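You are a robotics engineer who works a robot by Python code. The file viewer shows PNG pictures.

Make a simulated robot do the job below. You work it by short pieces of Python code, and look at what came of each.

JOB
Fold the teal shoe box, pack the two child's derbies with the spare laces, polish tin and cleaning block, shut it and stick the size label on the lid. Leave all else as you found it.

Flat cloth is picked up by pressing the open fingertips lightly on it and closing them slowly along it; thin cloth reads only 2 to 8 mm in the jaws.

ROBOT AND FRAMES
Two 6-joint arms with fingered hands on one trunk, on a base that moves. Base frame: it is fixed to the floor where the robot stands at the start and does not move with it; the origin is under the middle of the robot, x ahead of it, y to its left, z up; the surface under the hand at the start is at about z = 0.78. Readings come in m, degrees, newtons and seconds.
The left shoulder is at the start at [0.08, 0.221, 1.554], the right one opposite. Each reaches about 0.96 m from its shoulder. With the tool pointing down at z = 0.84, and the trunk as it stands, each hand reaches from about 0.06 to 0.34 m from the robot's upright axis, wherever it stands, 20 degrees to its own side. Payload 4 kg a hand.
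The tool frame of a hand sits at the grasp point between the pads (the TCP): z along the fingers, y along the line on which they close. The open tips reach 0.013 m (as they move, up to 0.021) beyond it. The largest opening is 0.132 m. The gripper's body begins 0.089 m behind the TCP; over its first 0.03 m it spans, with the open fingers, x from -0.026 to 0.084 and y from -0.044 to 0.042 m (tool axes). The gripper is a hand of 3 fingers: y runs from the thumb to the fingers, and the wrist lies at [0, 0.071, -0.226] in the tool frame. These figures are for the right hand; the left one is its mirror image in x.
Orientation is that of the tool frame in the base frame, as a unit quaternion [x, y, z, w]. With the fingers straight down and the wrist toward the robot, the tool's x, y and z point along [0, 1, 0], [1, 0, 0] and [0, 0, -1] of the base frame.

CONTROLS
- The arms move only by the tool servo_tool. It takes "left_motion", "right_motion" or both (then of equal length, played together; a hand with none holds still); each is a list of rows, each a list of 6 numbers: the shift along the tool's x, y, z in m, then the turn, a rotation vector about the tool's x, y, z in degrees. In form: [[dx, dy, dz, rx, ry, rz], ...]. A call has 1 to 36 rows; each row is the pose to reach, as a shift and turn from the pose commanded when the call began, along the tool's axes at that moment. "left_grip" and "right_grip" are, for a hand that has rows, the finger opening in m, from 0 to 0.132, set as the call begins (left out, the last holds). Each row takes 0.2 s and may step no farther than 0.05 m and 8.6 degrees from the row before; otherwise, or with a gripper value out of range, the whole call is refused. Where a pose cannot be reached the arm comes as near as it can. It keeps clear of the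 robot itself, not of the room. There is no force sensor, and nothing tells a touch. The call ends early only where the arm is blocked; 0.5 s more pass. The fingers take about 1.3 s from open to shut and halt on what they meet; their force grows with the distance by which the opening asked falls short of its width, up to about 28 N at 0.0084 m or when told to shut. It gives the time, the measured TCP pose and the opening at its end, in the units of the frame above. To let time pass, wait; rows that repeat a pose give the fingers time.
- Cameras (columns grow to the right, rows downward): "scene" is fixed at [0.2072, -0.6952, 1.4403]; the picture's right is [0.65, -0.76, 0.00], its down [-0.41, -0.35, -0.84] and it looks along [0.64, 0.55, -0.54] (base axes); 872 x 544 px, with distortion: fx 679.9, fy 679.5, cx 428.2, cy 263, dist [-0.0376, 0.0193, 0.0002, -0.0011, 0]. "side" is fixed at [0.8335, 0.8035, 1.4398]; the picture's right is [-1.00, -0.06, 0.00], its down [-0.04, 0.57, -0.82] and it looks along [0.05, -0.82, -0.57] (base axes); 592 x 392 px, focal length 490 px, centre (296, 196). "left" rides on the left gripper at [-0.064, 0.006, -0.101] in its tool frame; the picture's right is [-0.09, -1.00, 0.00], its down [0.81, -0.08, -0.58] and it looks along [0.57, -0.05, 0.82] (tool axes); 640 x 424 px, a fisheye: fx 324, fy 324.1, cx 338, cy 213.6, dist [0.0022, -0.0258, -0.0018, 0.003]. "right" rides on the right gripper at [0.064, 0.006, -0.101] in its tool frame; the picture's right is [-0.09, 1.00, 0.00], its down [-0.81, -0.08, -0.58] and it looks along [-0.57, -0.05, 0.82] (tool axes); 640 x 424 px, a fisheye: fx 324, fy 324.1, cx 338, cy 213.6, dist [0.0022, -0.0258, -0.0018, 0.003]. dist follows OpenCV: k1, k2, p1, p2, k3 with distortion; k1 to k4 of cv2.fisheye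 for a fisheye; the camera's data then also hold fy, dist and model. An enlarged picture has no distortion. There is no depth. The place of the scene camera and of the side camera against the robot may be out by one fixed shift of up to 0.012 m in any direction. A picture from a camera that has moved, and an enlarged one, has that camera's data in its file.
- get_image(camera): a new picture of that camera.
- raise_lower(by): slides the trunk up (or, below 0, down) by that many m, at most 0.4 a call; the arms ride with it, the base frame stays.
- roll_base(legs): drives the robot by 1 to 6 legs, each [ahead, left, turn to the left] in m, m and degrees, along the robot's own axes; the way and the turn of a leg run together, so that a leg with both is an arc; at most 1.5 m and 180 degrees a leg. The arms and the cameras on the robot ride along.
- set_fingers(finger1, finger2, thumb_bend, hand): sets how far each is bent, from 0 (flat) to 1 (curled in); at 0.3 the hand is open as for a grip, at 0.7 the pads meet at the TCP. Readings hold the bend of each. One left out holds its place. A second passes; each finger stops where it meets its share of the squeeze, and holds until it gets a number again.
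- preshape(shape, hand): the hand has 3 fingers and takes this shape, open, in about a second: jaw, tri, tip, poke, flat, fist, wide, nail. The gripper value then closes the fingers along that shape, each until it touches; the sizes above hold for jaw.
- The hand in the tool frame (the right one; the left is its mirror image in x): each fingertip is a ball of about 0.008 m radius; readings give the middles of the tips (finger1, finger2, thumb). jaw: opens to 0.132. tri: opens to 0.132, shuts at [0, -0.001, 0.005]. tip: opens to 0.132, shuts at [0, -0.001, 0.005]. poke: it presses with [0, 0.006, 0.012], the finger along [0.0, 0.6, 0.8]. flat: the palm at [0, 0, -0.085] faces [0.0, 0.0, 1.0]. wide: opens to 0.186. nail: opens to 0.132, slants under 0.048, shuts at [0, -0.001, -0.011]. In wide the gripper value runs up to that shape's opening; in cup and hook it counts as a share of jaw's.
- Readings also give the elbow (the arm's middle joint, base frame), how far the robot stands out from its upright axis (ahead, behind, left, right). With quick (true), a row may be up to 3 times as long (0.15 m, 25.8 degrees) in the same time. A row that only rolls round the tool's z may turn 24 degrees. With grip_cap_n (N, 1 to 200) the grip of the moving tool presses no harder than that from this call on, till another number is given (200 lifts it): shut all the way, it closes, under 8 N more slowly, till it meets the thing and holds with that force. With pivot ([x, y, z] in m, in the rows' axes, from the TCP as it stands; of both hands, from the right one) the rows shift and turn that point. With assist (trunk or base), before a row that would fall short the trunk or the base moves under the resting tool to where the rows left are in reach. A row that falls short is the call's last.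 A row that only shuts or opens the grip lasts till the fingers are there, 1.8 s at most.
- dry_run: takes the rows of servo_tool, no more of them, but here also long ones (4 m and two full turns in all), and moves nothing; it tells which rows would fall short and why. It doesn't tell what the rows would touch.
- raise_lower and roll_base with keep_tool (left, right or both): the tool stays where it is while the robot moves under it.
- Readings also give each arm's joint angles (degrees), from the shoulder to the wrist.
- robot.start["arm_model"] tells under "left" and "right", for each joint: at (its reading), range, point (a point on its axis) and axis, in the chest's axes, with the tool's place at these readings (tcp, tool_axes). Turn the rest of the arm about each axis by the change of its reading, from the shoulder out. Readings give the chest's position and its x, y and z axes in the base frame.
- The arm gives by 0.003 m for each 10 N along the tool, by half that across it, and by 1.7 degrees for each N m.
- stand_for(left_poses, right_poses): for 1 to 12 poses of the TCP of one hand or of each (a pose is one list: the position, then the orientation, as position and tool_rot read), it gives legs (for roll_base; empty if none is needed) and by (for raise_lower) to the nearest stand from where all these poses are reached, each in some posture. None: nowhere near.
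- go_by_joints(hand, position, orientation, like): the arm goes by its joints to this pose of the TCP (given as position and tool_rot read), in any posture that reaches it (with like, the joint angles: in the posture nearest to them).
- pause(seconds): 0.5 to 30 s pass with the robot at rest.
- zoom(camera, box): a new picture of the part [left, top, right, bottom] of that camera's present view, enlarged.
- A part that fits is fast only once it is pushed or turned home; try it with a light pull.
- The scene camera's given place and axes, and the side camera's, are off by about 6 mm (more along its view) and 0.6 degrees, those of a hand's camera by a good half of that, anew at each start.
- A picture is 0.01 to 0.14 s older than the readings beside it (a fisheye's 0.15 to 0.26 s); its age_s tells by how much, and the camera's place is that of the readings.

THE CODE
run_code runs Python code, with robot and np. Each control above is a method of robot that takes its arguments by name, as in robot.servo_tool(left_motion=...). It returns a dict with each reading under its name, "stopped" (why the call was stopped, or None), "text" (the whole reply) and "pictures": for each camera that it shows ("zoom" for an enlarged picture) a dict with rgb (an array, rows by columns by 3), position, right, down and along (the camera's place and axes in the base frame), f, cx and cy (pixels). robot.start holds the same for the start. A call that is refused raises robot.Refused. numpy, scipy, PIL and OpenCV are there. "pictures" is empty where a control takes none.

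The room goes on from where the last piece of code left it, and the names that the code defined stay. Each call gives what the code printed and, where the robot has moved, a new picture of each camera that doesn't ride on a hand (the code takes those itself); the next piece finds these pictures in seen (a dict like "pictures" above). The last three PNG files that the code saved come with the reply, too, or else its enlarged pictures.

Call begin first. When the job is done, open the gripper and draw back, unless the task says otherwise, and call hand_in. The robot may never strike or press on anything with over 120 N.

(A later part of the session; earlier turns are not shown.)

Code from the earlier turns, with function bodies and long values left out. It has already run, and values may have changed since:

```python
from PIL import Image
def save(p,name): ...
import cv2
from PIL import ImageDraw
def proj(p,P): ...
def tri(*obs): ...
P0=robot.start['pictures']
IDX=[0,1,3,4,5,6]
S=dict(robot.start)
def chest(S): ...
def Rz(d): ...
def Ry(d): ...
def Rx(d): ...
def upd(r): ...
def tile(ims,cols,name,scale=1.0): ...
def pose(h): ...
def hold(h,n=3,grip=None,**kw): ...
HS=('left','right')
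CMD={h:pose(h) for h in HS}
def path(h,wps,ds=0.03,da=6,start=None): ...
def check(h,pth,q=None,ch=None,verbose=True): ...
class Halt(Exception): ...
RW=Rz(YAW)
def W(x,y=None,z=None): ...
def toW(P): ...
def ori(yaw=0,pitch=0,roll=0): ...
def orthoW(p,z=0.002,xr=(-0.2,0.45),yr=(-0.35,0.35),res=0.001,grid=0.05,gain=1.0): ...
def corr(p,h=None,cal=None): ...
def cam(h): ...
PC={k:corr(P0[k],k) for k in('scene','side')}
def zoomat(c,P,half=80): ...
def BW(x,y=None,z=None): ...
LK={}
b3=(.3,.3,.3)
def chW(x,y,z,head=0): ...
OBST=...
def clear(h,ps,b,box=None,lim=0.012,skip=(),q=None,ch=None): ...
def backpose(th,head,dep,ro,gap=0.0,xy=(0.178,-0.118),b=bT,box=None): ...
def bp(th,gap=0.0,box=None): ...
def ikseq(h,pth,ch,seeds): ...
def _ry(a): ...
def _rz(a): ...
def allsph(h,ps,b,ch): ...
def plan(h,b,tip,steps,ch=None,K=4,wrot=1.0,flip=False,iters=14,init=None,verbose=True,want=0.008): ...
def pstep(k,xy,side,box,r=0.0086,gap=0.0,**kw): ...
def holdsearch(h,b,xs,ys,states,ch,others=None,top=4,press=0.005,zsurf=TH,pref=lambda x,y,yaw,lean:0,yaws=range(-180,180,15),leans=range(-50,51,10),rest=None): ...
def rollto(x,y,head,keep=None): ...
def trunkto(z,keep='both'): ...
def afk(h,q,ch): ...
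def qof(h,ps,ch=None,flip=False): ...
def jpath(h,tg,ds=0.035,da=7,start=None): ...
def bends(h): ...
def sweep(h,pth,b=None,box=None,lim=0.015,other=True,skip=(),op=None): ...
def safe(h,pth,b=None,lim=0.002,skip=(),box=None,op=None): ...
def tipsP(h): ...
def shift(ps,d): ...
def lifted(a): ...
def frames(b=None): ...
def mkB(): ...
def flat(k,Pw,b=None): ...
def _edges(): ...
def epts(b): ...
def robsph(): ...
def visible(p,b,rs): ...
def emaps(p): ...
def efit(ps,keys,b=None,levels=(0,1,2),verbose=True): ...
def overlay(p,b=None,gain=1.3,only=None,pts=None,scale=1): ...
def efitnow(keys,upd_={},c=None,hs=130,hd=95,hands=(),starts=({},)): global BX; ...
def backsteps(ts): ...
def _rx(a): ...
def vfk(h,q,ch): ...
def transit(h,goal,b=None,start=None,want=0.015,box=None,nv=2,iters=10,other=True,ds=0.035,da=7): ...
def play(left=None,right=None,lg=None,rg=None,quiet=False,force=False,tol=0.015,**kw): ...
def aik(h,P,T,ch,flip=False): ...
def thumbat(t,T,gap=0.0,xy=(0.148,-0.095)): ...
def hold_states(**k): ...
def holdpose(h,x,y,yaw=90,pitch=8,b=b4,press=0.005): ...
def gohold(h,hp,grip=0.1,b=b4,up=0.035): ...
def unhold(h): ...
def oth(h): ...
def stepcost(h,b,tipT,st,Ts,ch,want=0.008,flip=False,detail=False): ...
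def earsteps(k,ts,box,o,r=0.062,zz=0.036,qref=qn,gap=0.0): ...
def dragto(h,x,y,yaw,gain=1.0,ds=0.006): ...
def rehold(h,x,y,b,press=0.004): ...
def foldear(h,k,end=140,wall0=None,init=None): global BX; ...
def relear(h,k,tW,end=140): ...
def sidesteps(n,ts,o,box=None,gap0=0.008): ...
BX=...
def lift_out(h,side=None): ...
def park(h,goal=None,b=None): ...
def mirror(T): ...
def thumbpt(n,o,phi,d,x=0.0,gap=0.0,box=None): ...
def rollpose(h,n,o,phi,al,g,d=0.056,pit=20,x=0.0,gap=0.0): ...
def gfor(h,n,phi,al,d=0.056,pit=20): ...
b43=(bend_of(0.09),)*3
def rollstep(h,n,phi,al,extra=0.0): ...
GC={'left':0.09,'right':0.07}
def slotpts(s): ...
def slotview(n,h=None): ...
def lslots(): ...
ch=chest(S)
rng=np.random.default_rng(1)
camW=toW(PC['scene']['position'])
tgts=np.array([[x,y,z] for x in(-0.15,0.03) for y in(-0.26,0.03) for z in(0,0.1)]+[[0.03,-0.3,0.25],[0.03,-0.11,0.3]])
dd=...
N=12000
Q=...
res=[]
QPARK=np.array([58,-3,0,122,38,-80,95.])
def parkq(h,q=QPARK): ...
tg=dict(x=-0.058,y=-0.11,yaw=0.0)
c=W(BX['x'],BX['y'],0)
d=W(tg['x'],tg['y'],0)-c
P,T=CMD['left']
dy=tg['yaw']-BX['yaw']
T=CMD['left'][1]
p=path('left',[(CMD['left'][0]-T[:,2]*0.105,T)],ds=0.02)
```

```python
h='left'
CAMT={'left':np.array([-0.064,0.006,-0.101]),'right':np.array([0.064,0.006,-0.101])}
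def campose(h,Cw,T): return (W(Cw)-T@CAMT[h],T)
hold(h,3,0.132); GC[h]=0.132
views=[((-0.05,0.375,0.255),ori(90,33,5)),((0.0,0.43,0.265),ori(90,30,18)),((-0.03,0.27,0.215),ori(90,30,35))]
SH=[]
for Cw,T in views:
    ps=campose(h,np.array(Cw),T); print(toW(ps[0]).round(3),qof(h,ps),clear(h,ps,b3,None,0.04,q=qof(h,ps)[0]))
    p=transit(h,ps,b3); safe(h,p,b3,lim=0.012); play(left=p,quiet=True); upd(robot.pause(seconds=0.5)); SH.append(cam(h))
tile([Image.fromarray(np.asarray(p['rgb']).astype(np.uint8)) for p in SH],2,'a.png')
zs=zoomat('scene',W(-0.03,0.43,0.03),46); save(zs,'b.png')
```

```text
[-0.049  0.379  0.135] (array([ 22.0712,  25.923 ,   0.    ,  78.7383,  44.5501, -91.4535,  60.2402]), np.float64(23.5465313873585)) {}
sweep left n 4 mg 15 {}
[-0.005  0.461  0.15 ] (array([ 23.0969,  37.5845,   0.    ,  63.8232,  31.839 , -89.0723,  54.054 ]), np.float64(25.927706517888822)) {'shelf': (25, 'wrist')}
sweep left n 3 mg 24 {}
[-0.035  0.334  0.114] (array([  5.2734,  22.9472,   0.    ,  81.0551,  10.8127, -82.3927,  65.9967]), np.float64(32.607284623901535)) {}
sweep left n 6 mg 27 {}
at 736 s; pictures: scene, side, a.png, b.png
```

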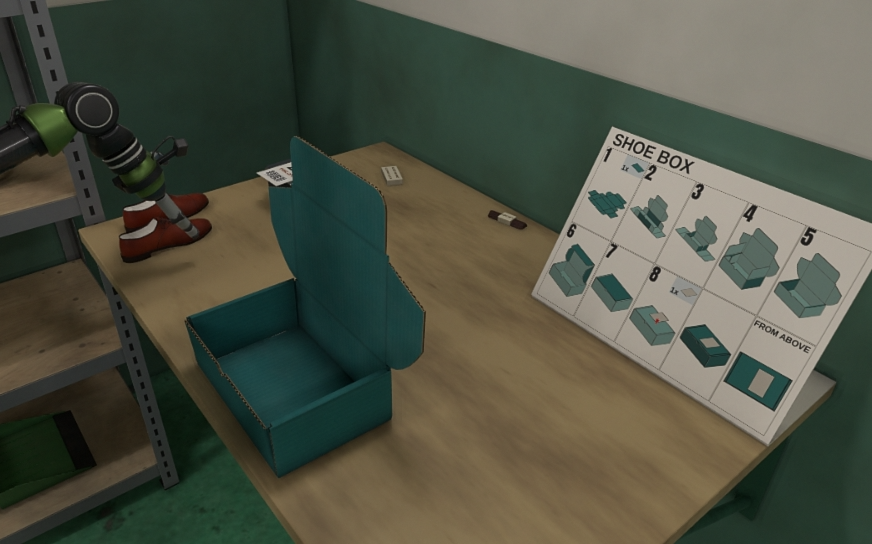

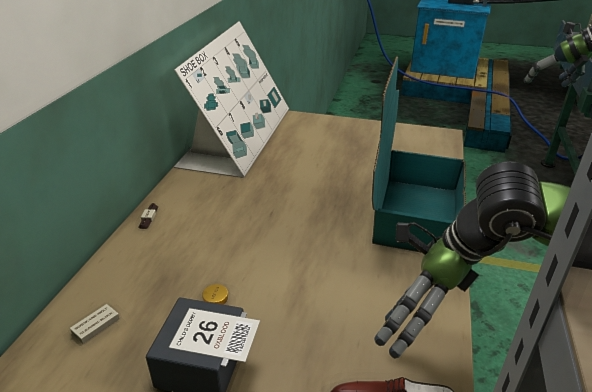

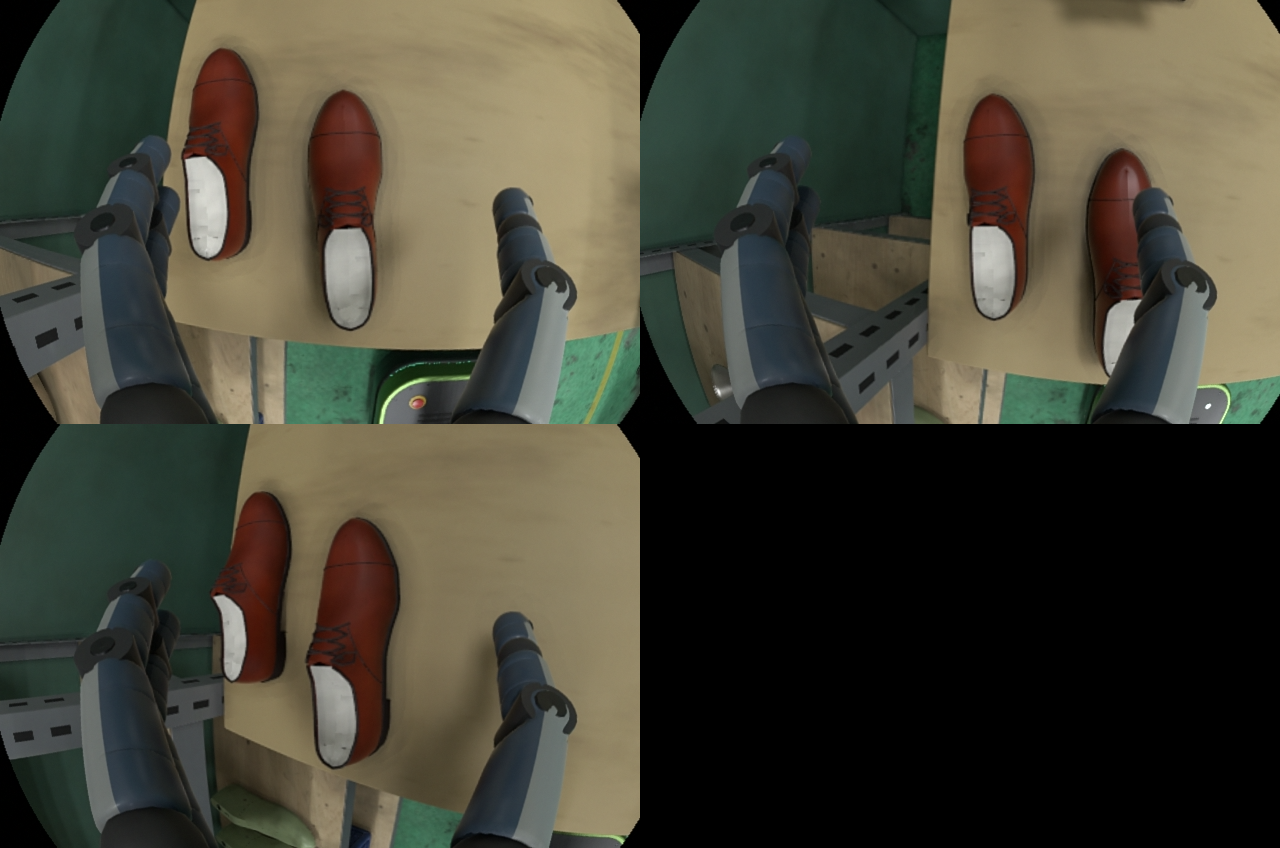

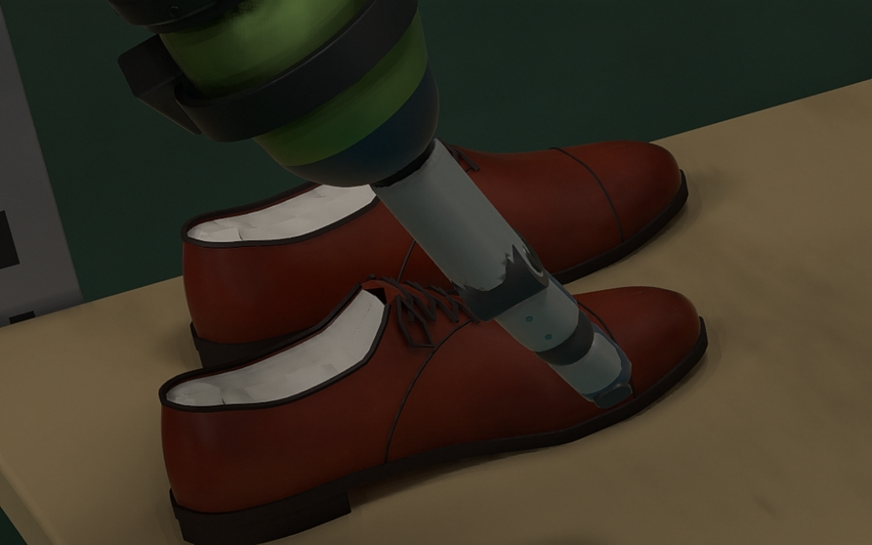

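```python
def shoemask(p):
    a=np.asarray(p['rgb']).astype(np.float32); hsv=cv2.cvtColor(a/255,cv2.COLOR_RGB2HSV); H,Sa,V=hsv[...,0],hsv[...,1],hsv[...,2]
    table=(H>27)&(H<56)&(Sa>0.25)&(Sa<0.6)&(V>0.2); green=(H>120)&(H<180)&(Sa>0.25)
    return ~(table|green)
s0=corr(P0['scene'],'scene') if 'scene' in P0 else None
views_=SH+[zs,LK['scene']]
xs=np.arange(-0.16,0.10,0.0015); ys=np.arange(0.33,0.535,0.001); zs_=np.arange(0.001,0.085,0.0015)
G=np.stack(np.meshgrid(xs,ys,zs_,indexing='ij'),-1); occ=np.ones(G.shape[:3],bool)
for p in views_:
    m=shoemask(p); uv=np.round(proj(p,W(G.reshape(-1,3)))).astype(int); Hh,Ww=m.shape; ins=(uv[:,0]>=0)&(uv[:,0]<Ww)&(uv[:,1]>=0)&(uv[:,1]<Hh)
    o=np.ones(len(uv),bool); o[ins]=m[uv[ins,1],uv[ins,0]]; occ&=o.reshape(occ.shape)
tile([orthoW(SH[0],0.012,(-0.16,0.10),(0.33,0.535),0.0004,0.02,1.3),orthoW(SH[1],0.012,(-0.16,0.10),(0.33,0.535),0.0004,0.02,1.3)],2,'a.png')
for nm,(y0,y1) in dict(A=(0.34,0.425),B=(0.44,0.53)).items():
    j=(ys>y0)&(ys<y1); print(nm)
    for x in np.arange(-0.15,0.095,0.012):
        i=np.abs(xs-x).argmin(); sl=occ[i][j]; row=[]
        for z in(0.008,0.02,0.03,0.04,0.05):
            k=np.abs(zs_-z).argmin(); w=ys[j][sl[:,k]]; row.append('%3d-%3d'%(w.min()*1000,w.max()*1000) if len(w) else '   -   ')
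        if sl.any(): print('%4d'%round(x*1000),*row,'top',round(zs_[sl.any(0)].max()*1000))
```

```text
A
-150    -       -       -       -       -    top 84
-138 363-376 364-368 366-367    -       -    top 67
-126 352-384 354-383 355-383 356-383 359-378 top 58
-114 351-392 352-388 353-388 355-388 356-383 top 76
-102 352-394 353-393 354-392 355-390 355-384 top 82
 -90 353-395 355-392 355-393 356-392 357-385 top 84
 -78 355-402 356-399 357-398 357-393 358-388 top 84
 -66 358-403 358-402 358-401 359-398 360-393 top 84
 -54 358-401 359-400 359-399 360-396 361-390 top 84
 -42 357-404 358-403 359-402 360-395 360-387 top 84
 -30 355-408 356-406 356-401 357-393 358-386 top 84
 -18 355-410 356-407 357-398 358-393 363-385 top 84
  -6 354-407 357-405 358-397 360-392 364-384 top 84
   6 359-407 362-404 363-392 364-389 368-381 top 84
  18 365-404 368-400 370-387    -       -    top 49
  30 372-398 376-392    -       -       -    top 25
B
-150    -       -       -       -       -    top 84
-138    -       -       -    529-529    -    top 84
-126    -       -    529-529 525-529 522-529 top 84
 -90 457-497 457-493 459-490 460-485 463-480 top 84
 -78 454-500 454-496 453-493 453-489 454-479 top 84
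 -66 453-500 453-497 452-494 450-491 450-479 top 84
 -54 455-502 453-498 452-495 451-492 450-482 top 84
 -42 456-503 454-500 453-497 452-494 451-488 top 80
 -30 457-507 456-502 455-499 453-494 452-491 top 84
 -18 457-505 456-501 453-499 454-496 453-492 top 84
  -6 455-507 454-503 453-500 452-497 451-489 top 61
   6 455-510 454-506 453-503 452-496 451-466 top 56
  18 456-512 455-508 453-504 452-484 451-459 top 54
  30 457-514 456-509 455-501 454-478 455-455 top 50
  42 462-512 461-508 461-498 460-475    -    top 46
  54 468-511 468-506 468-494 468-468    -    top 40
  66 478-505 477-499 485-485    -       -    top 30
at 736 s; pictures: a.png
```

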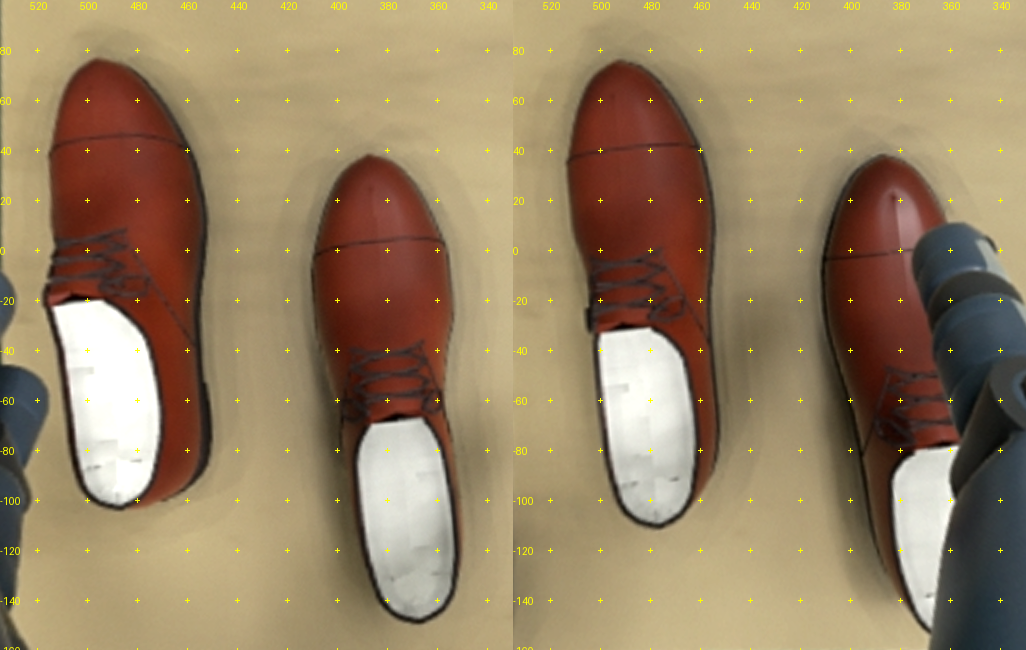

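```python
IT={'laces':(0.51,0.055),'block':(0.45,0.357),'tin':(0.28,0.242)}
ZI={}; ims=[]
for k,(x,y) in IT.items():
    for c,hf in(('scene',46),('side',33)):
        ZI[k,c]=zoomat(c,W(x,y,0.01),hf)
for k,(x,y) in IT.items():
    for c in('scene','side'):
        ims.append(orthoW(ZI[k,c],{'laces':0.008,'block':0.018,'tin':0.018}[k],(x-0.06,x+0.06),(y-0.06,y+0.06),0.0003,0.02,1.6 if c=='scene' else 1.2))
tile([ims[0],ims[2],ims[4],ims[1],ims[3],ims[5]],3,'a.png')
tile([Image.fromarray(np.clip(np.asarray(ZI[k,c]['rgb'])*1.4,0,255).astype(np.uint8)).resize((592,380)) for k in('laces','block') for c in('scene','side')],2,'b.png')
```

```text
at 736 s; pictures: a.png, b.png
```

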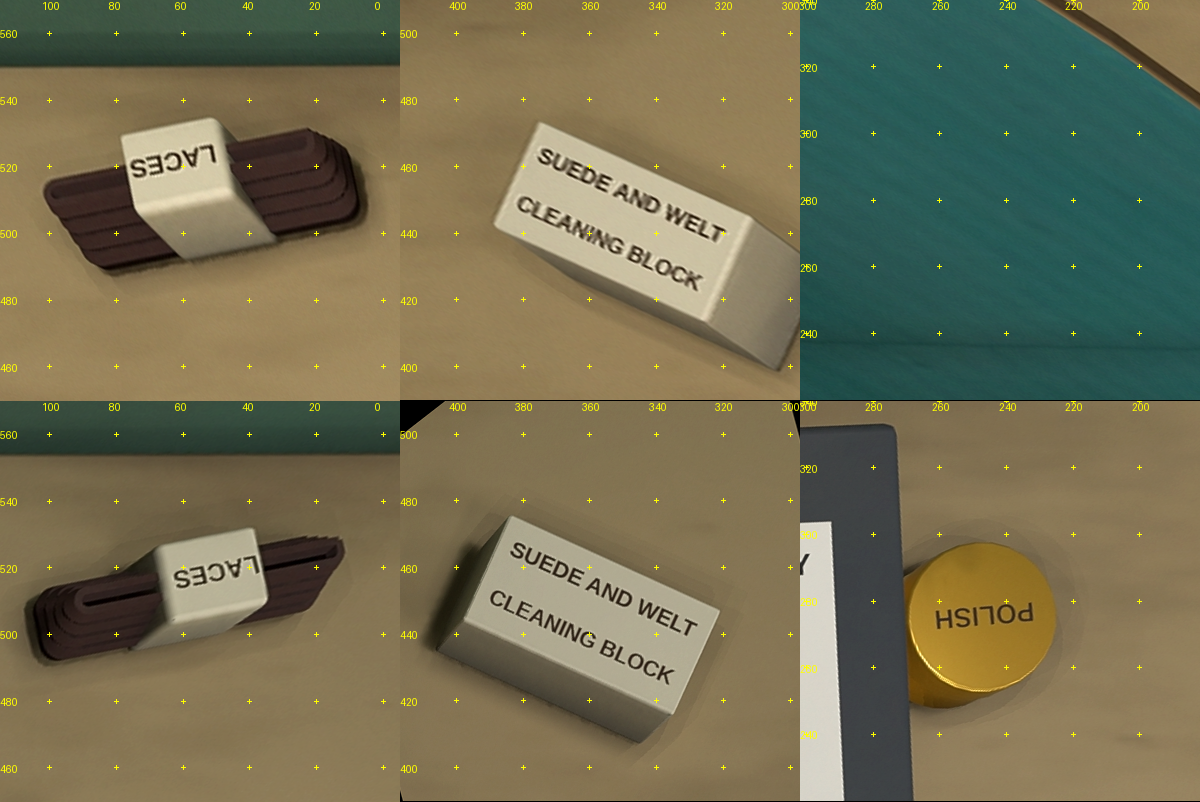

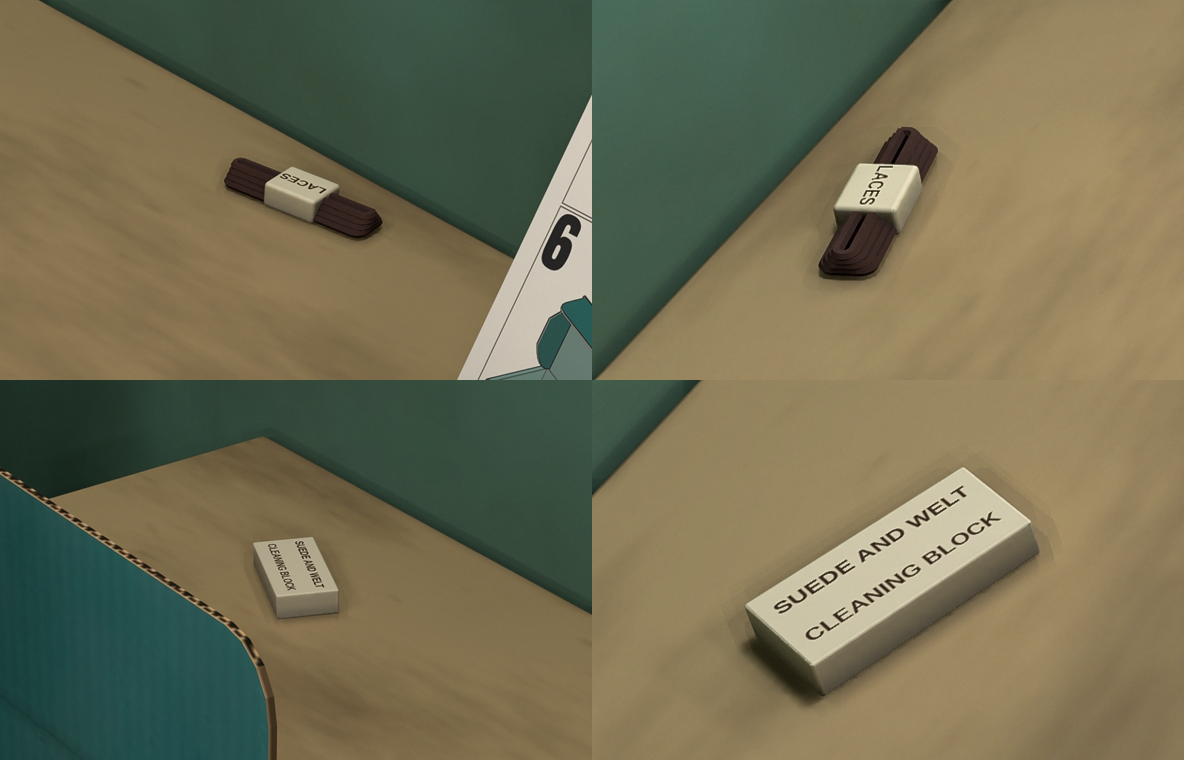

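```python
def orl(yaw,lean=0,tilt=0):
    "tool down with fingers side at yaw (table frame), leaned about its own y (lean) and x (tilt)"
    return ori(yaw,0)@Ry(lean)@Rx(tilt)
print((RW.T@orl(90,20)[:,2]).round(2),(RW.T@orl(180,20)[:,2]).round(2),(RW.T@orl(180,0,20)[:,2]).round(2))
for chs in [(-0.737,0.002,0.6,0),(-0.68,-0.1,0.6,0),(-0.62,-0.1,0.6,0),(-0.62,0.0,0.6,0),(-0.55,-0.1,0.55,0)]:
    ch=chW(*chs); print('chest',chs)
    for nm,Pw in(('box',BW(0,0,0.04)),('A',W(-0.06,0.378,0.04)),('B',W(-0.02,0.48,0.04))):
        for lean in(-20,0,20):
            print('  ',nm,lean,' '.join('%d:%3.0f'%(y,qof('left',(Pw,orl(y,lean)),ch)[1]) for y in range(-30,300,30)))
```

```text
[-0.34  0.   -0.94] [-0.   -0.34 -0.94] [ 0.34 -0.   -0.94]
chest (-0.737, 0.002, 0.6, 0)
   box -20 -30:-70 0:-50 30:-26 60: 11 90: 27 120: 27 150:  8 180:-28 210:-52 240:-71 270:-82
   box 0 -30:-65 0:-61 30:-50 60:-35 90:-18 120:  7 150: -6 180:  9 210:-17 240:-33 270:-49
   box 20 -30:-68 0:-81 30:-82 60:-72 90:-53 120:-30 150:  5 180: 26 210: 28 240: 13 270:-24
   A -20 -30:-53 0:-46 30:-30 60:  3 90: 26 120: 45 150: 49 180:  3 210: 21 240:-13 270:-34
   A 0 -30:-26 0:-34 30:-33 60:-26 90:-12 120: 22 150: 36 180: 12 210: 14 240: 35 270: 21
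   A 20 -30:  0 0:-31 30:-47 60:-53 90:-48 120:-33 150:-12 180: 20 210:  5 240: 50 270: 44
   B -20 -30:-84 0:-80 30:-66 60:-44 90:-20 120: 17 150: 27 180: 14 210:-14 240:-37 270:-60
   B 0 -30:-55 0:-64 30:-66 60:-60 90:-47 120:-31 150:-16 180:  9 210:  6 240:-10 270:-24
   B 20 -30:-33 0:-57 30:-75 60:-84 90:-82 120:-69 150:-48 180:-24 210: -5 240: 27 270: 24
chest (-0.68, -0.1, 0.6, 0)
   box -20 -30:-30 0:-12 30: 11 60: 28 90: 47 120: 37 150: -7 180: 27 210:  9 240:-25 270:-37
   box 0 -30:-21 0:-19 30: -5 60: 21 90: 35 120: 39 150:  2 180: 22 210: 42 240: 27 270: 12
   box 20 -30:-22 0:-36 30:-39 60:-32 90:-15 120: 26 150:  9 180: 16 210: 41 240: 37 270: 18
   A -20 -30:-44 0:-41 30:-28 60:  3 90: 18 120: 36 150: 55 180: 20 210:  7 240: 22 270:-18
   A 0 -30:-14 0:-23 30:-26 60:-21 90: -3 120: 25 150: 38 180: 25 210: -1 240: 37 270: 35
   A 20 -30: 13 0:-15 30:-33 60:-43 90:-42 120:-31 150:-12 180: 30 210: -6 240: 34 270: 50
   B -20 -30:-81 0:-81 30:-69 60:-49 90:-25 120: 12 150: 28 180: 27 210:  7 240:-27 270:-51
   B 0 -30:-48 0:-60 30:-64 60:-60 90:-50 120:-34 150:-18 180:  8 210: -6 240: 10 270:-17
   B 20 -30:-23 0:-47 30:-68 60:-80 90:-81 120:-72 150:-53 180:-29 210:  5 240: 26 270: 28
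chest (-0.62, -0.1, 0.6, 0)
   box -20 -30: -6 0: -6 30:  6 60: 26 90: 22 120: 14 150: -6 180: 26 210: 28 240: 13 270:-13
   box 0 -30: -9 0: -7 30:  1 60: 15 90: 31 120: 34 150: -2 180: 24 210: 36 240: 20 270:  5
   box 20 -30: -7 0:-12 30:-15 60:  5 90: 24 120: 34 150:  5 180: 19 210: 15 240: 17 270: 12
   A -20 -30:-20 0:-18 30: -3 60: -2 90: 11 120: 31 150: 51 180: 23 210:  2 240: 33 270: 25
   A 0 -30:  4 0: -4 30: -6 60: -3 90:  5 120: 19 150: 36 180: 27 210: -5 240: 32 270: 34
   A 20 -30:  9 0: -3 30: -1 60:-19 90:-19 120: -1 150: 28 180: 29 210: -3 240: 29 270: 48
   B -20 -30:-57 0:-58 30:-48 60:-29 90:  8 120: 34 150: 45 180: 34 210: -4 240: 13 270:-27
   B 0 -30:-24 0:-36 30:-41 60:-38 90:-28 120:-13 150: 21 180: 34 210: -2 240: 28 270: 25
   B 20 -30: 18 0:-23 30:-43 60:-56 90:-59 120:-50 150:-33 180: -6 210:  8 240: 21 270: 46
chest (-0.62, 0.0, 0.6, 0)
   box -20 -30:-22 0:  5 30: 16 60: 35 90: 29 120: 20 150:  5 180: 30 210:-11 240:-29 270:-37
   box 0 -30:-19 0:-14 30: 13 60: 25 90: 40 120: 26 150: -2 180: 36 210: 36 240: 21 270:  6
   box 20 -30:-26 0:-36 30:-35 60:-24 90:  9 120: 29 150: -6 180: 31 210: 25 240: 29 270: 11
   A -20 -30: -3 0:-11 30:-12 60: -3 90: 15 120: 36 150: 42 180:  8 210: 12 240: 32 270: 17
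   A 0 -30: -5 0:-13 30:-13 60: -7 90:  6 120: 22 150: 39 180: 15 210:  8 240: 42 270: 25
   A 20 -30:  0 0:-11 30:-12 60: -5 90:  4 120: 15 150: 29 180: 18 210:  0 240: 43 270: 40
   B -20 -30:-36 0:-34 30:-21 60:  5 90: 15 120: 34 150: 53 180: 21 210:  5 240: 31 270:-10
   B 0 -30:  8 0:-15 30:-18 60:-14 90: 13 120: 24 150: 40 180: 26 210: -3 240: 35 270: 36
   B 20 -30: 12 0:  5 30:-25 60:-35 90:-35 120:-24 150:  9 180: 30 210: -5 240: 32 270: 49
chest (-0.55, -0.1, 0.55, 0)
   box -20 -30:-26 0:-18 30: -1 60: 18 90: 13 120:  8 150: -5 180: 10 210: 14 240: -1 270:-14
   box 0 -30:-27 0:-22 30:-10 60:  6 90: 23 120: 16 150: -7 180:  6 210: 10 240:  7 270: -9
   box 20 -30:-26 0:-24 30:-15 60: -2 90: 13 120: 24 150: -3 180: 13 210: 10 240:  1 270: -0
   A -20 -30:-12 0:-22 30:-25 60:-17 90: -1 120: 19 150: 39 180: 27 210: -6 240: 22 270: 16
   A 0 -30: -8 0:-20 30:-25 60:-21 90: -9 120:  7 150: 23 180: 27 210: -6 240: 24 270: 25
   A 20 -30:  1 0:-16 30:-24 60:-22 90:-13 120: -1 150: 14 180: 25 210: -3 240: 23 270: 40
   B -20 -30:-21 0:-23 30:-14 60: -8 90:  2 120: 20 150: 39 180: 37 210: -2 240: 19 270: 28
   B 0 -30:  5 0: -5 30: -8 60: -7 90: -1 120: 11 150: 26 180: 36 210:  2 240: 18 270: 35
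   B 20 -30: 11 0: -4 30: -7 60:-19 90:-23 120:-16 150: 18 180: 34 210:  5 240: 15 270: 48
at 736 s; pictures: none, as the robot has not moved
```

```python
ch=chW(-0.62,0.0,0.6,0)
for nm,Pw in(('box',BW(0,0,0.04)),('boxhi',BW(-0.02,0,0.16)),('mid',W(-0.07,0.2,0.16)),('A',W(-0.06,0.378,0.04)),('B',W(-0.02,0.48,0.04))):
    print(nm)
    for y in range(90,300,15):
        q,m=qof('left',(Pw,orl(y,0)),ch); print('   ',y,q[IDX].round().astype(int),round(m))
```

```text
box
    90 [-28  27  65  36 -75 114] 40
    105 [-29  25  70  30 -67 129] 43
    120 [-31  23  73  21 -61 146] 26
    135 [-33  22  74   9 -57 166] 6
    150 [ -35   21   75   -4  -56 -174] -2
    165 [ -37   22   74  -16  -59 -154] 18
    180 [ -39   24   71  -26  -64 -136] 36
    195 [ -40   26   67  -34  -71 -120] 44
    210 [ -41   29   62  -38  -79 -106] 36
    225 [-41  33  56 -40 -87 -92] 28
    240 [-41  37  49 -39 -94 -79] 21
    255 [ -41   42   40  -36 -100  -65] 15
    270 [ -40   48   28  -31 -103  -50] 6
    285 [ -38   57   12  -23 -102  -35] -12
boxhi
    90 [-29  27  86  34 -91 127] 24
    105 [-30  25  90  27 -85 140] 30
    120 [-32  23  92  18 -80 155] 17
    135 [-34  22  94   7 -77 170] 2
    150 [ -36   22   94   -4  -77 -174] -2
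    165 [ -38   23   93  -15  -79 -159] 13
    180 [ -40   24   91  -25  -83 -144] 28
    195 [ -41   26   87  -32  -89 -130] 26
    210 [ -42   29   83  -38  -96 -118] 19
    225 [ -42   32   79  -41 -104 -105] 11
    240 [ -42   35   73  -43 -112  -93] 3
    255 [ -42   38   68  -41 -119  -80] -4
    270 [ -41   41   63  -37 -126  -66] -11
    285 [ -40   43   58  -30 -132  -50] -17
mid
    90 [   6   19   99   45 -115  105] 0
    105 [   6   16  103   41 -107  116] 8
    120 [  5  14 106  36 -99 127] 16
    135 [  4  12 109  29 -92 140] 23
    150 [  2  10 111  20 -86 153] 19
    165 [  0   9 113   9 -83 168] 4
    180 [  -3    9  113   -2  -82 -178] -6
    195 [  -5    9  112  -13  -84 -163] 9
    210 [  -8   11  111  -23  -88 -149] 23
    225 [  -9   12  108  -32  -94 -136] 21
    240 [ -11   15  105  -38 -101 -124] 14
    255 [ -11   17  101  -43 -109 -112] 6
    270 [ -11   20   98  -45 -117 -101] -2
    285 [ -10   22   94  -46 -126  -89] -11
A
    90 [  25   25   69   38 -109   73] 6
    105 [  26   22   74   40 -102   86] 13
    120 [ 26  19  79  40 -93  98] 22
    135 [ 25  16  83  37 -85 111] 30
    150 [ 24  13  87  33 -76 124] 39
    165 [ 23  11  89  25 -69 140] 32
    180 [ 21  10  91  15 -64 157] 15
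    195 [ 18   9  92   2 -61 176] -4
    210 [  16    9   92  -10  -62 -164] 8
    225 [  14   10   90  -21  -67 -146] 26
    240 [  12   12   88  -30  -73 -130] 42
    255 [  11   15   85  -36  -81 -116] 34
    270 [  10   17   81  -39  -90 -103] 25
    285 [ 10  20  76 -40 -98 -91] 17
B
    90 [  32   44   36   34 -102   59] 13
    105 [ 33  39  45  38 -97  73] 18
    120 [ 33  35  53  40 -91  86] 24
    135 [ 33  31  60  39 -83 100] 32
    150 [ 32  27  66  36 -75 114] 40
    165 [ 31  25  70  30 -68 129] 43
    180 [ 30  23  73  21 -61 146] 26
    195 [ 28  21  75  10 -57 165] 7
    210 [  26   21   75   -3  -57 -175] -3
    225 [  24   22   74  -16  -59 -155] 17
    240 [  22   23   72  -26  -64 -137] 35
    255 [  21   26   68  -33  -71 -121] 44
    270 [  20   29   63  -38  -79 -107] 36
    285 [ 19  33  57 -40 -87 -93] 28
at 736 s; pictures: none, as the robot has not moved
```

```python
def oW(k,c,u,v,z):
    "pixel of the ortho tile -> pixel in the zoom"
    x,y=IT[k]; return (ZI[k,c],proj(ZI[k,c],W(x+0.06-v*0.0003,y+0.06-u*0.0003,z)))
for a,b_ in [((139,122),(111,116)),((353,218),(320,210)),((306,322),(274,314)),((94,226),(64,220))]:
    r=tri(oW('block','scene',*a,0.018),oW('block','side',*b_,0.018)); print('block',r if not isinstance(r,tuple) else (toW(r[0]).round(4),r[1:]))
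for a,b_ in [((122,136),(158,147)),((214,118),(253,128)),((138,208),(170,220)),((231,190),(266,203))]:
    r=tri(oW('laces','scene',*a,0.008),oW('laces','side',*b_,0.008)); print('band',r if not isinstance(r,tuple) else (toW(r[0]).round(4),r[1:]))
for cx in(-0.40,-0.34,-0.28):
  for cz in(0.42,0.5,0.58):
    for cy in(0.0,):
        ch=chW(cx,cy,cz,0); print('chest',cx,cy,cz,end=' | ')
        for nm,Pw,yw in(('block',W(0.443,0.357,0.01),66),('laces',W(0.512,0.056,0.01),101),('tin',W(0.293,0.25,0.012),90)):
            print(nm,' '.join('%3.0f'%qof('left',(Pw,orl(yw,-l)),ch)[1] for l in(10,20,30,40,50)),end=' | ')
        print()
```

```text
block (array([0.4779, 0.3814, 0.0145]), ([1.0749788149837193e-05, 1.0749788149510692e-05],))
block (array([0.4498, 0.318 , 0.0139]), ([0.00011965582805179005, 0.00011965582805205517],))
block (array([0.4183, 0.3319, 0.014 ]), ([0.000146505533893323, 0.00014650553389334328],))
block (array([0.4467, 0.3954, 0.0143]), ([3.454468978462429e-05, 3.454468978464868e-05],))
band (array([0.5227, 0.0722, 0.0123]), ([0.0003911682724695014, 0.0003911682724694284],))
band (array([0.5278, 0.0445, 0.0127]), ([0.00022808322480780694, 0.00022808322480771025],))
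band (array([0.5016, 0.0679, 0.0119]), ([0.0005823076848901997, 0.0005823076848903459],))
band (array([0.5064, 0.0397, 0.0122]), ([0.000616853788502907, 0.0006168537885028678],))
chest -0.4 0.0 0.42 | block -57 -44 -33 -26 -21 | laces -57 -41 -27 -16   0 | tin  10  15  22  29  38 | 
chest -0.4 0.0 0.5 | block -68 -56 -47 -40 -38 | laces -68 -53 -40 -31 -25 | tin  19  24  30  38  45 | 
chest -0.4 0.0 0.58 | block -82 -71 -63 -58 -57 | laces -82 -68 -57 -49 -45 | tin  28  34  40  46  51 | 
chest -0.34 0.0 0.42 | block -29 -16   6  17  19 | laces -28 -12  19  30  36 | tin   5  11  18  26  35 | 
chest -0.34 0.0 0.5 | block -41 -29 -21 -15 -13 | laces -40 -25 -13  11  18 | tin  13  19  27  35  37 | 
chest -0.34 0.0 0.58 | block -56 -46 -38 -34 -34 | laces -55 -42 -31 -24 -21 | tin  23  29  36  43  38 | 
chest -0.28 0.0 0.42 | block   2   2   5   8  12 | laces  18  34  44  51  54 | tin   1   7  15  23  26 | 
chest -0.28 0.0 0.5 | block -14  12  14  16  19 | laces -12  20  32  39  42 | tin   9  16  24  29  22 | 
chest -0.28 0.0 0.58 | block -30 -21 -14 -11 -12 | laces -29 -16   8  18  21 | tin  19  25  33  28  23 |
at 736 s; pictures: none, as the robot has not moved
```

```python
h='left'; ch=chest(S); N=30000
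Q=np.c_[rng.uniform(-10,45,N),rng.uniform(0,70,N),np.zeros(N),rng.uniform(40,130,N),rng.uniform(-60,130,N),rng.uniform(-108,-25,N),rng.uniform(-20,160,N)]
P,T=vfk(h,Q,ch); C=P+T@CAMT[h]; al=T@np.array([0.57,-0.05,0.82]); tgt=W(-0.68,0.0,0.1); v=tgt-C; dist=np.linalg.norm(v,axis=1); an=np.degrees(np.arccos((v*al).sum(1)/dist/np.linalg.norm(al,axis=1)))
q0=np.array(S['left_joint angles']); pw=toW(P); res=[]
for i in np.where((an<25)&(dist>0.38)&(pw[:,2]>0.13)&(pw[:,1]>0.08))[0]:
    c=clear(h,(P[i],T[i]),b3,None,0.04,q=Q[i])
    if not c: res.append((round(np.abs(Q[i]-q0).max()+an[i]),i,Q[i].round(),pw[i].round(2),toW(C[i]).round(2),round(an[i])))
res.sort(key=lambda r:r[0])
for r in res[:6]: print(r)
```

```text
(67, np.int64(18073), array([  14.,   50.,    0.,   40.,   59., -104.,  116.]), array([-0.09,  0.24,  0.18]), array([0.  , 0.3 , 0.24]), 17)
(81, np.int64(8452), array([  -1.,   59.,    0.,   41.,   30., -107.,  133.]), array([-0.07,  0.18,  0.24]), array([0.03, 0.21, 0.31]), 14)
(84, np.int64(22328), array([   7.,   58.,    0.,   41.,   42., -102.,  134.]), array([-0.05,  0.22,  0.25]), array([0.03, 0.27, 0.31]), 16)
(86, np.int64(20954), array([  -0.,   50.,    0.,   72.,   66., -108.,  132.]), array([-0.08,  0.08,  0.35]), array([0.  , 0.13, 0.43]), 20)
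(87, np.int64(4877), array([  -9.,   63.,    0.,   52.,   24., -107.,  128.]), array([-0.02,  0.12,  0.34]), array([0.06, 0.12, 0.43]), 24)
(87, np.int64(25127), array([   8.,   53.,    0.,   54.,   31., -107.,  134.]), array([-0.07,  0.27,  0.25]), array([0.02, 0.31, 0.32]), 19)
at 736 s; pictures: none, as the robot has not moved
```

```python
i=res[0][1]; park(h,(P[i],T[i])); upd(robot.pause(seconds=0.5)); pc=cam(h); print(toW(pc['position']))
O=W(0,0.0,0); U=W(1,0,0)-O; 
I=Image.fromarray(np.asarray(pc['rgb']).astype(np.uint8)).resize((1280,848)); d=ImageDraw.Draw(I)
cw=toW(S['chest position'])
for z in np.arange(-0.6,0.61,0.1):
    for dx,col in((0,(255,255,0)),(0.1,(255,0,0)),(0.2,(0,200,255))):
        u,v=proj(pc,W(cw[0]+dx,cw[1],z))*2; d.ellipse([u-3,v-3,u+3,v+3],fill=col)
        if dx==0: d.text((u+5,v),'%.1f'%z,fill=col)
I.save('a.png')
```

```text
sweep left n 13 mg 11 {}
left at [-0.0305  0.3501  0.1826] err mm [ 2.7  0.5 -0.1] deg 0.3 w 0.1308
[0.0041 0.2988 0.237 ]
at 740 s; pictures: scene, side, a.png
```

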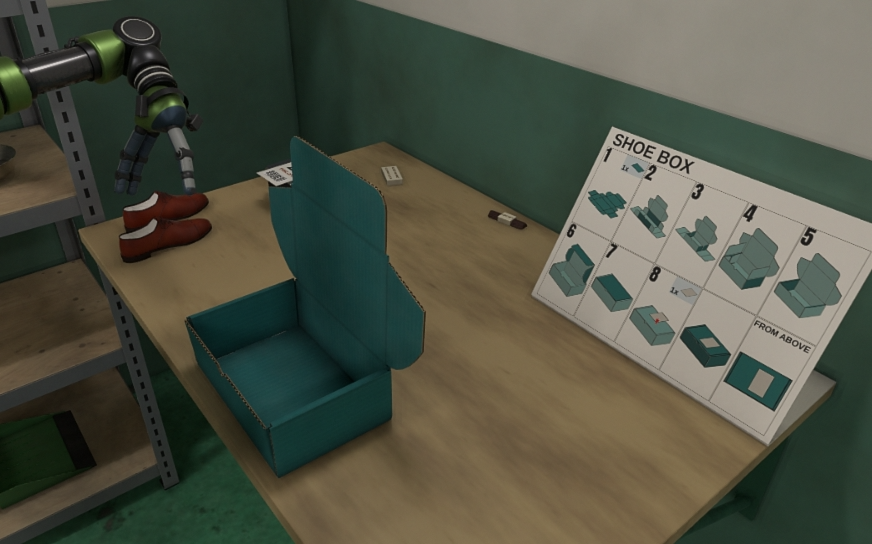

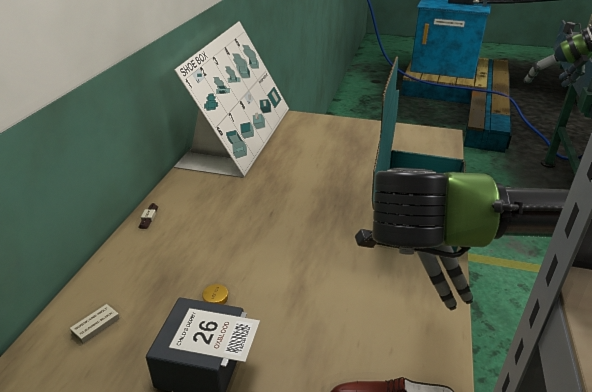

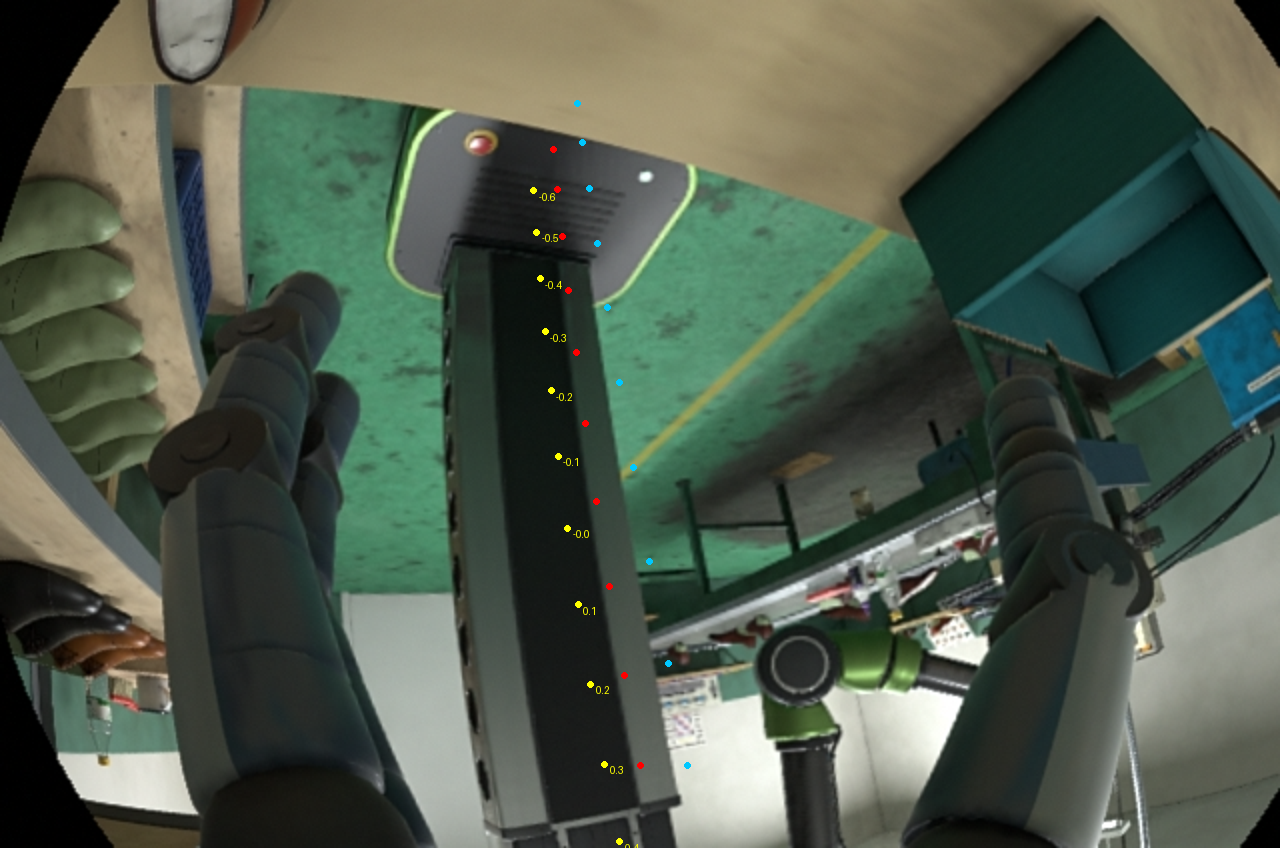

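```python
OBST=[o for o in OBST if o[0] not in('tin','shoeA','shoeB')]+[('shoeA',(-0.137,0.349,0),(0.040,0.412,0.068)),('shoeB',(-0.099,0.452,0),(0.078,0.516,0.068)),('tin',(0.268,0.226,0),(0.316,0.274,0.018)),('wall',(0.555,-2,-1),(1,2,2))]
def basecheck(tg,qs=None,lim=0.05):
    c0=toW(S['chest position']); ch0=chest(S); worst={}
    for t in np.linspace(0,1,13):
        d=RW@((np.array(tg)-c0)*t); ch=(ch0[0]+d,ch0[1])
        for h in HS:
            q=np.array((qs or {}).get(h,S[h+'_joint angles']),float); P,T=vfk(h,q[None],ch)
            for k,v in clear(h,(P[0],T[0]),bends(h),None,lim,q=q,ch=ch).items():
                if (h,k) not in worst or v[0]<worst[h,k][0]: worst[h,k]=v+(round(t,2),)
    print('basecheck',worst); return worst
def stand(x,y,z,lim=20):
    c0=toW(S['chest position']); legs=[(c0[0],c0[1],z),(x,y,z)] if z>c0[2] else [(x,y,c0[2]),(x,y,z)]
    if z>c0[2]+0.005:
        w=basecheck(legs[0]); trunkto(z,None)
    w=basecheck((x,y,toW(S['chest position'])[2]))
    if any(v[0]<lim for v in w.values()): raise Halt('base move too close')
    if np.hypot(x-c0[0],y-c0[1])>0.008: rollto(x,y,0,None)
    if z<c0[2]-0.005:
        c1=toW(S['chest position']); w=basecheck((c1[0],c1[1],z))
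        if any(v[0]<lim for v in w.values()): raise Halt('trunk move too close')
        trunkto(z,None)
ch=chest(S)
for q in [[85,45,0,100,40,-80,90],[95,40,0,110,20,-80,90],[100,30,0,120,10,-90,90],[100,45,0,125,10,-95,90],[100,10,0,120,10,-90,90]]:
    P,T=vfk('right',np.array([q],float),ch); A=allsph('right',(P[0],T[0]),b43,ch); C=toW(A[:,:3])-toW(ch[0])
    print(q,(toW(P[0])-toW(ch[0])).round(2),'bbox',(C-A[:,3:]).min(0).round(2),(C+A[:,3:]).max(0).round(2),qof('right',(P[0],T[0]))[1].round())
```

```text
[85, 45, 0, 100, 40, -80, 90] [ 0.22 -0.93 -0.07] bbox [ 0.03 -0.95 -0.3 ] [ 0.28 -0.3   0.08] 22.0
[95, 40, 0, 110, 20, -80, 90] [ 0.01 -0.91 -0.07] bbox [-0.05 -0.95 -0.33] [ 0.13 -0.29  0.08] 12.0
[100, 30, 0, 120, 10, -90, 90] [-0.07 -0.83 -0.14] bbox [-0.13 -0.87 -0.37] [ 0.12 -0.26  0.04] 7.0
[100, 45, 0, 125, 10, -95, 90] [-0.07 -0.82  0.04] bbox [-0.12 -0.86 -0.3 ] [ 0.12 -0.3   0.16] 7.0
[100, 10, 0, 120, 10, -90, 90] [-0.06 -0.74 -0.35] bbox [-0.12 -0.78 -0.43] [ 0.13 -0.21 -0.11] 7.0
at 740 s; pictures: none, as the robot has not moved
```

```python
QP2=np.array([88,28,0,112,25,-85,90.])
parkq('right',QP2)
for cs in [(-0.30,0.05,0.52),(-0.30,0.1,0.52),(-0.34,0.1,0.55),(-0.30,0.1,0.58),(-0.30,0.12,0.48)]:
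    ch=chW(*cs)
    print(cs,[ (y,round(qof('left',(W(0.293,0.25,0.015),orl(y)),ch)[1]),round(qof('left',(W(0.293,0.25,0.15),orl(y)),ch)[1])) for y in(195,210,225,240)])
for cs in [(-0.62,0.0,0.6),(-0.62,0.1,0.6),(-0.60,0.05,0.58),(-0.64,-0.02,0.58)]:
    ch=chW(*cs); print(cs,[(y,qof('left',(BW(0,0.086,z),orl(y)),ch)[1].round()) for y in(180,190) for z in(0.018,0.15)])
```

```text
sweep right n 15 mg 19 {}
right at [-0.5442 -0.7713  0.3883] err mm [-0.4 -2.4 -0.7] deg 0.5 w 0.0906
(-0.3, 0.05, 0.52) [(195, 12, 7), (210, 28, 20), (225, 32, 15), (240, 24, 8)]
(-0.3, 0.1, 0.52) [(195, 18, 12), (210, 33, 18), (225, 30, 13), (240, 22, 6)]
(-0.34, 0.1, 0.55) [(195, 19, 13), (210, 36, 25), (225, 37, 20), (240, 29, 13)]
(-0.3, 0.1, 0.58) [(195, 21, 14), (210, 38, 26), (225, 38, 20), (240, 29, 13)]
(-0.3, 0.12, 0.48) [(195, 18, 12), (210, 30, 13), (225, 24, 8), (240, 16, 1)]
(-0.62, 0.0, 0.6) [(180, np.float64(27.0)), (180, np.float64(19.0)), (190, np.float64(33.0)), (190, np.float64(29.0))]
(-0.62, 0.1, 0.6) [(180, np.float64(39.0)), (180, np.float64(29.0)), (190, np.float64(39.0)), (190, np.float64(32.0))]
(-0.6, 0.05, 0.58) [(180, np.float64(29.0)), (180, np.float64(24.0)), (190, np.float64(33.0)), (190, np.float64(27.0))]
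(-0.64, -0.02, 0.58) [(180, np.float64(23.0)), (180, np.float64(16.0)), (190, np.float64(34.0)), (190, np.float64(25.0))]
at 743 s; pictures: scene, side
```

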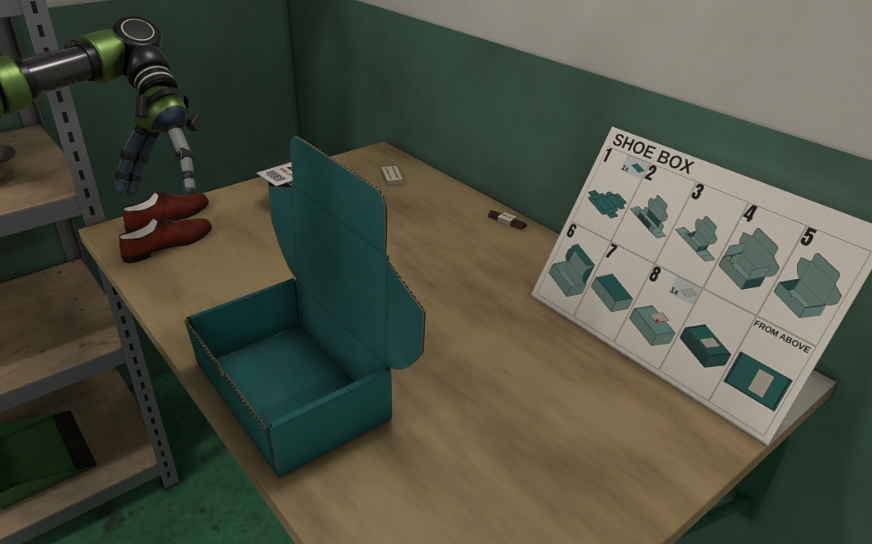

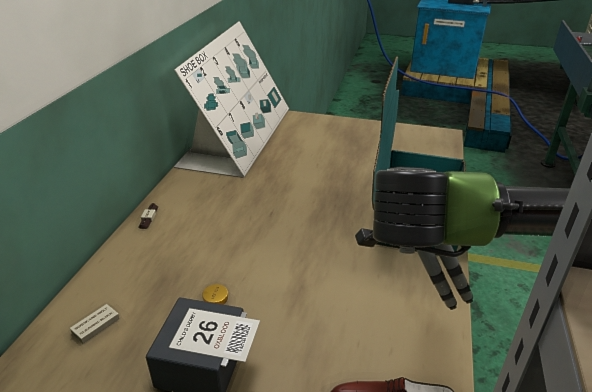

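```python
h='left'; cs=(-0.34,0.08,0.56)
pre=(W(0.293,0.25,0.15),orl(215)); qpre,m=qof(h,pre,chW(*cs)); print(qpre.round(),m)
P,T=vfk(h,qpre[None],chest(S)); goal=(P[0],T[0]); print(toW(goal[0]))
p=transit(h,goal,b3,iters=14); safe(h,p,b3,lim=0.015); play(left=p,lg=0.09); GC[h]=0.09
stand(*cs)
print(toW(pose(h)[0]),S['left_joint angles'])
upd(robot.pause(seconds=0.5)); pc=cam(h); save(pc,'a.png')
```

```text
[ -10.   25.   -0.   95.  -27.  -90. -142.] 25.476961308830298
[-0.1088  0.1803  0.1881]
sweep left n 42 mg 11 {}
left hand would fall short: row 27, 28, 29, 30, 31, 32, 33 (row 27: the arm is stretched; short by 0.006 m and 252.0 degrees; another posture of the arm reaches the last pose; with assist the robot looks for a place from which the rows are in reach)
left fingertips at the last pose, as now bent (base frame): [[0.613, 0.089, 0.976], [0.632, 0.077, 0.984], [0.711, 0.193, 0.934]]
Traceback (most recent call last):
  File "code130", line 4, in <module>
    p=transit(h,goal,b3,iters=14); safe(h,p,b3,lim=0.015); play(left=p,lg=0.09); GC[h]=0.09
                                                           ~~~~^^^^^^^^^^^^^^^^
  File "code60", line 16, in play
    if not d.startswith('every row is in reach'): print(d); raise Halt('dry run')
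                                                            ^^^^^^^^^^^^^^^^^^^^^
Halt: dry run
at 743 s; pictures: scene, side
```

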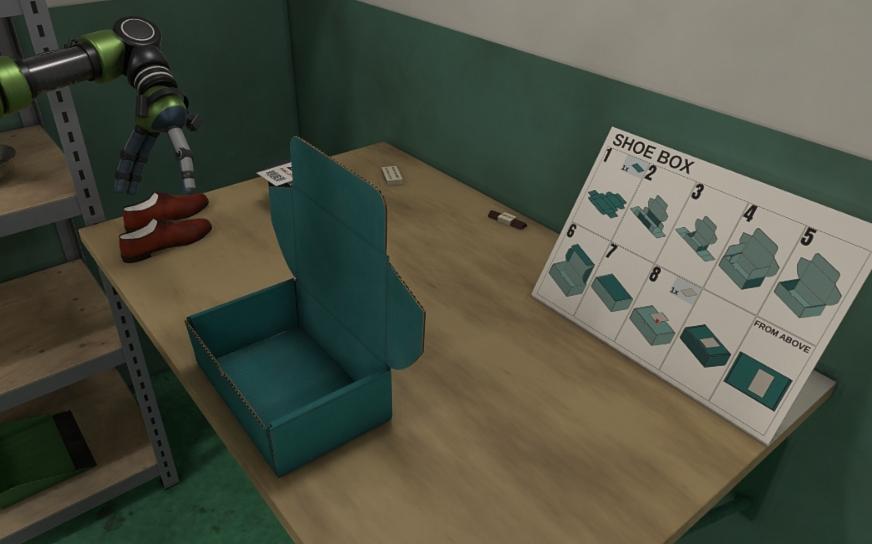

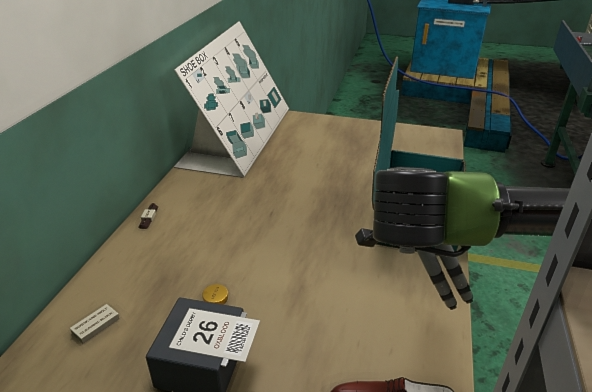

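```python
def playl(h,p,grip=None,n=16):
    for i in range(0,len(p),n): play(**{h:p[i:i+n],h[0]+'g':grip if i==0 else None},quiet=i+n<len(p))
    if grip is not None: GC[h]=grip
def move(h,goal,b=None,grip=None,lim=0.008,**k):
    b=b or bends(h); p=transit(h,goal,b,iters=14,**k); safe(h,p,b,lim=lim); playl(h,p,grip)
playl(h,p,0.09)
stand(*cs)
print(toW(pose(h)[0]),S['left_joint angles'])
upd(robot.pause(seconds=0.5)); pc=cam(h); save(pc,'a.png')
```

```text
left at [-0.0556  0.2896  0.1869] err mm [-1.3 -0.4 -1.2] deg 0.2 w 0.0912
basecheck {}
roll None [-0.3282  0.0738  0.5988] [0.3928, 0.1396, -11.6]
basecheck {}
trunk None [-0.3272  0.0737  0.561 ]
[0.3061 0.2418 0.1497] [-10.5, 24.5, 0.0, 95.9, -27.2, -90.1, -142.0]
at 760 s; pictures: scene, side, a.png
```

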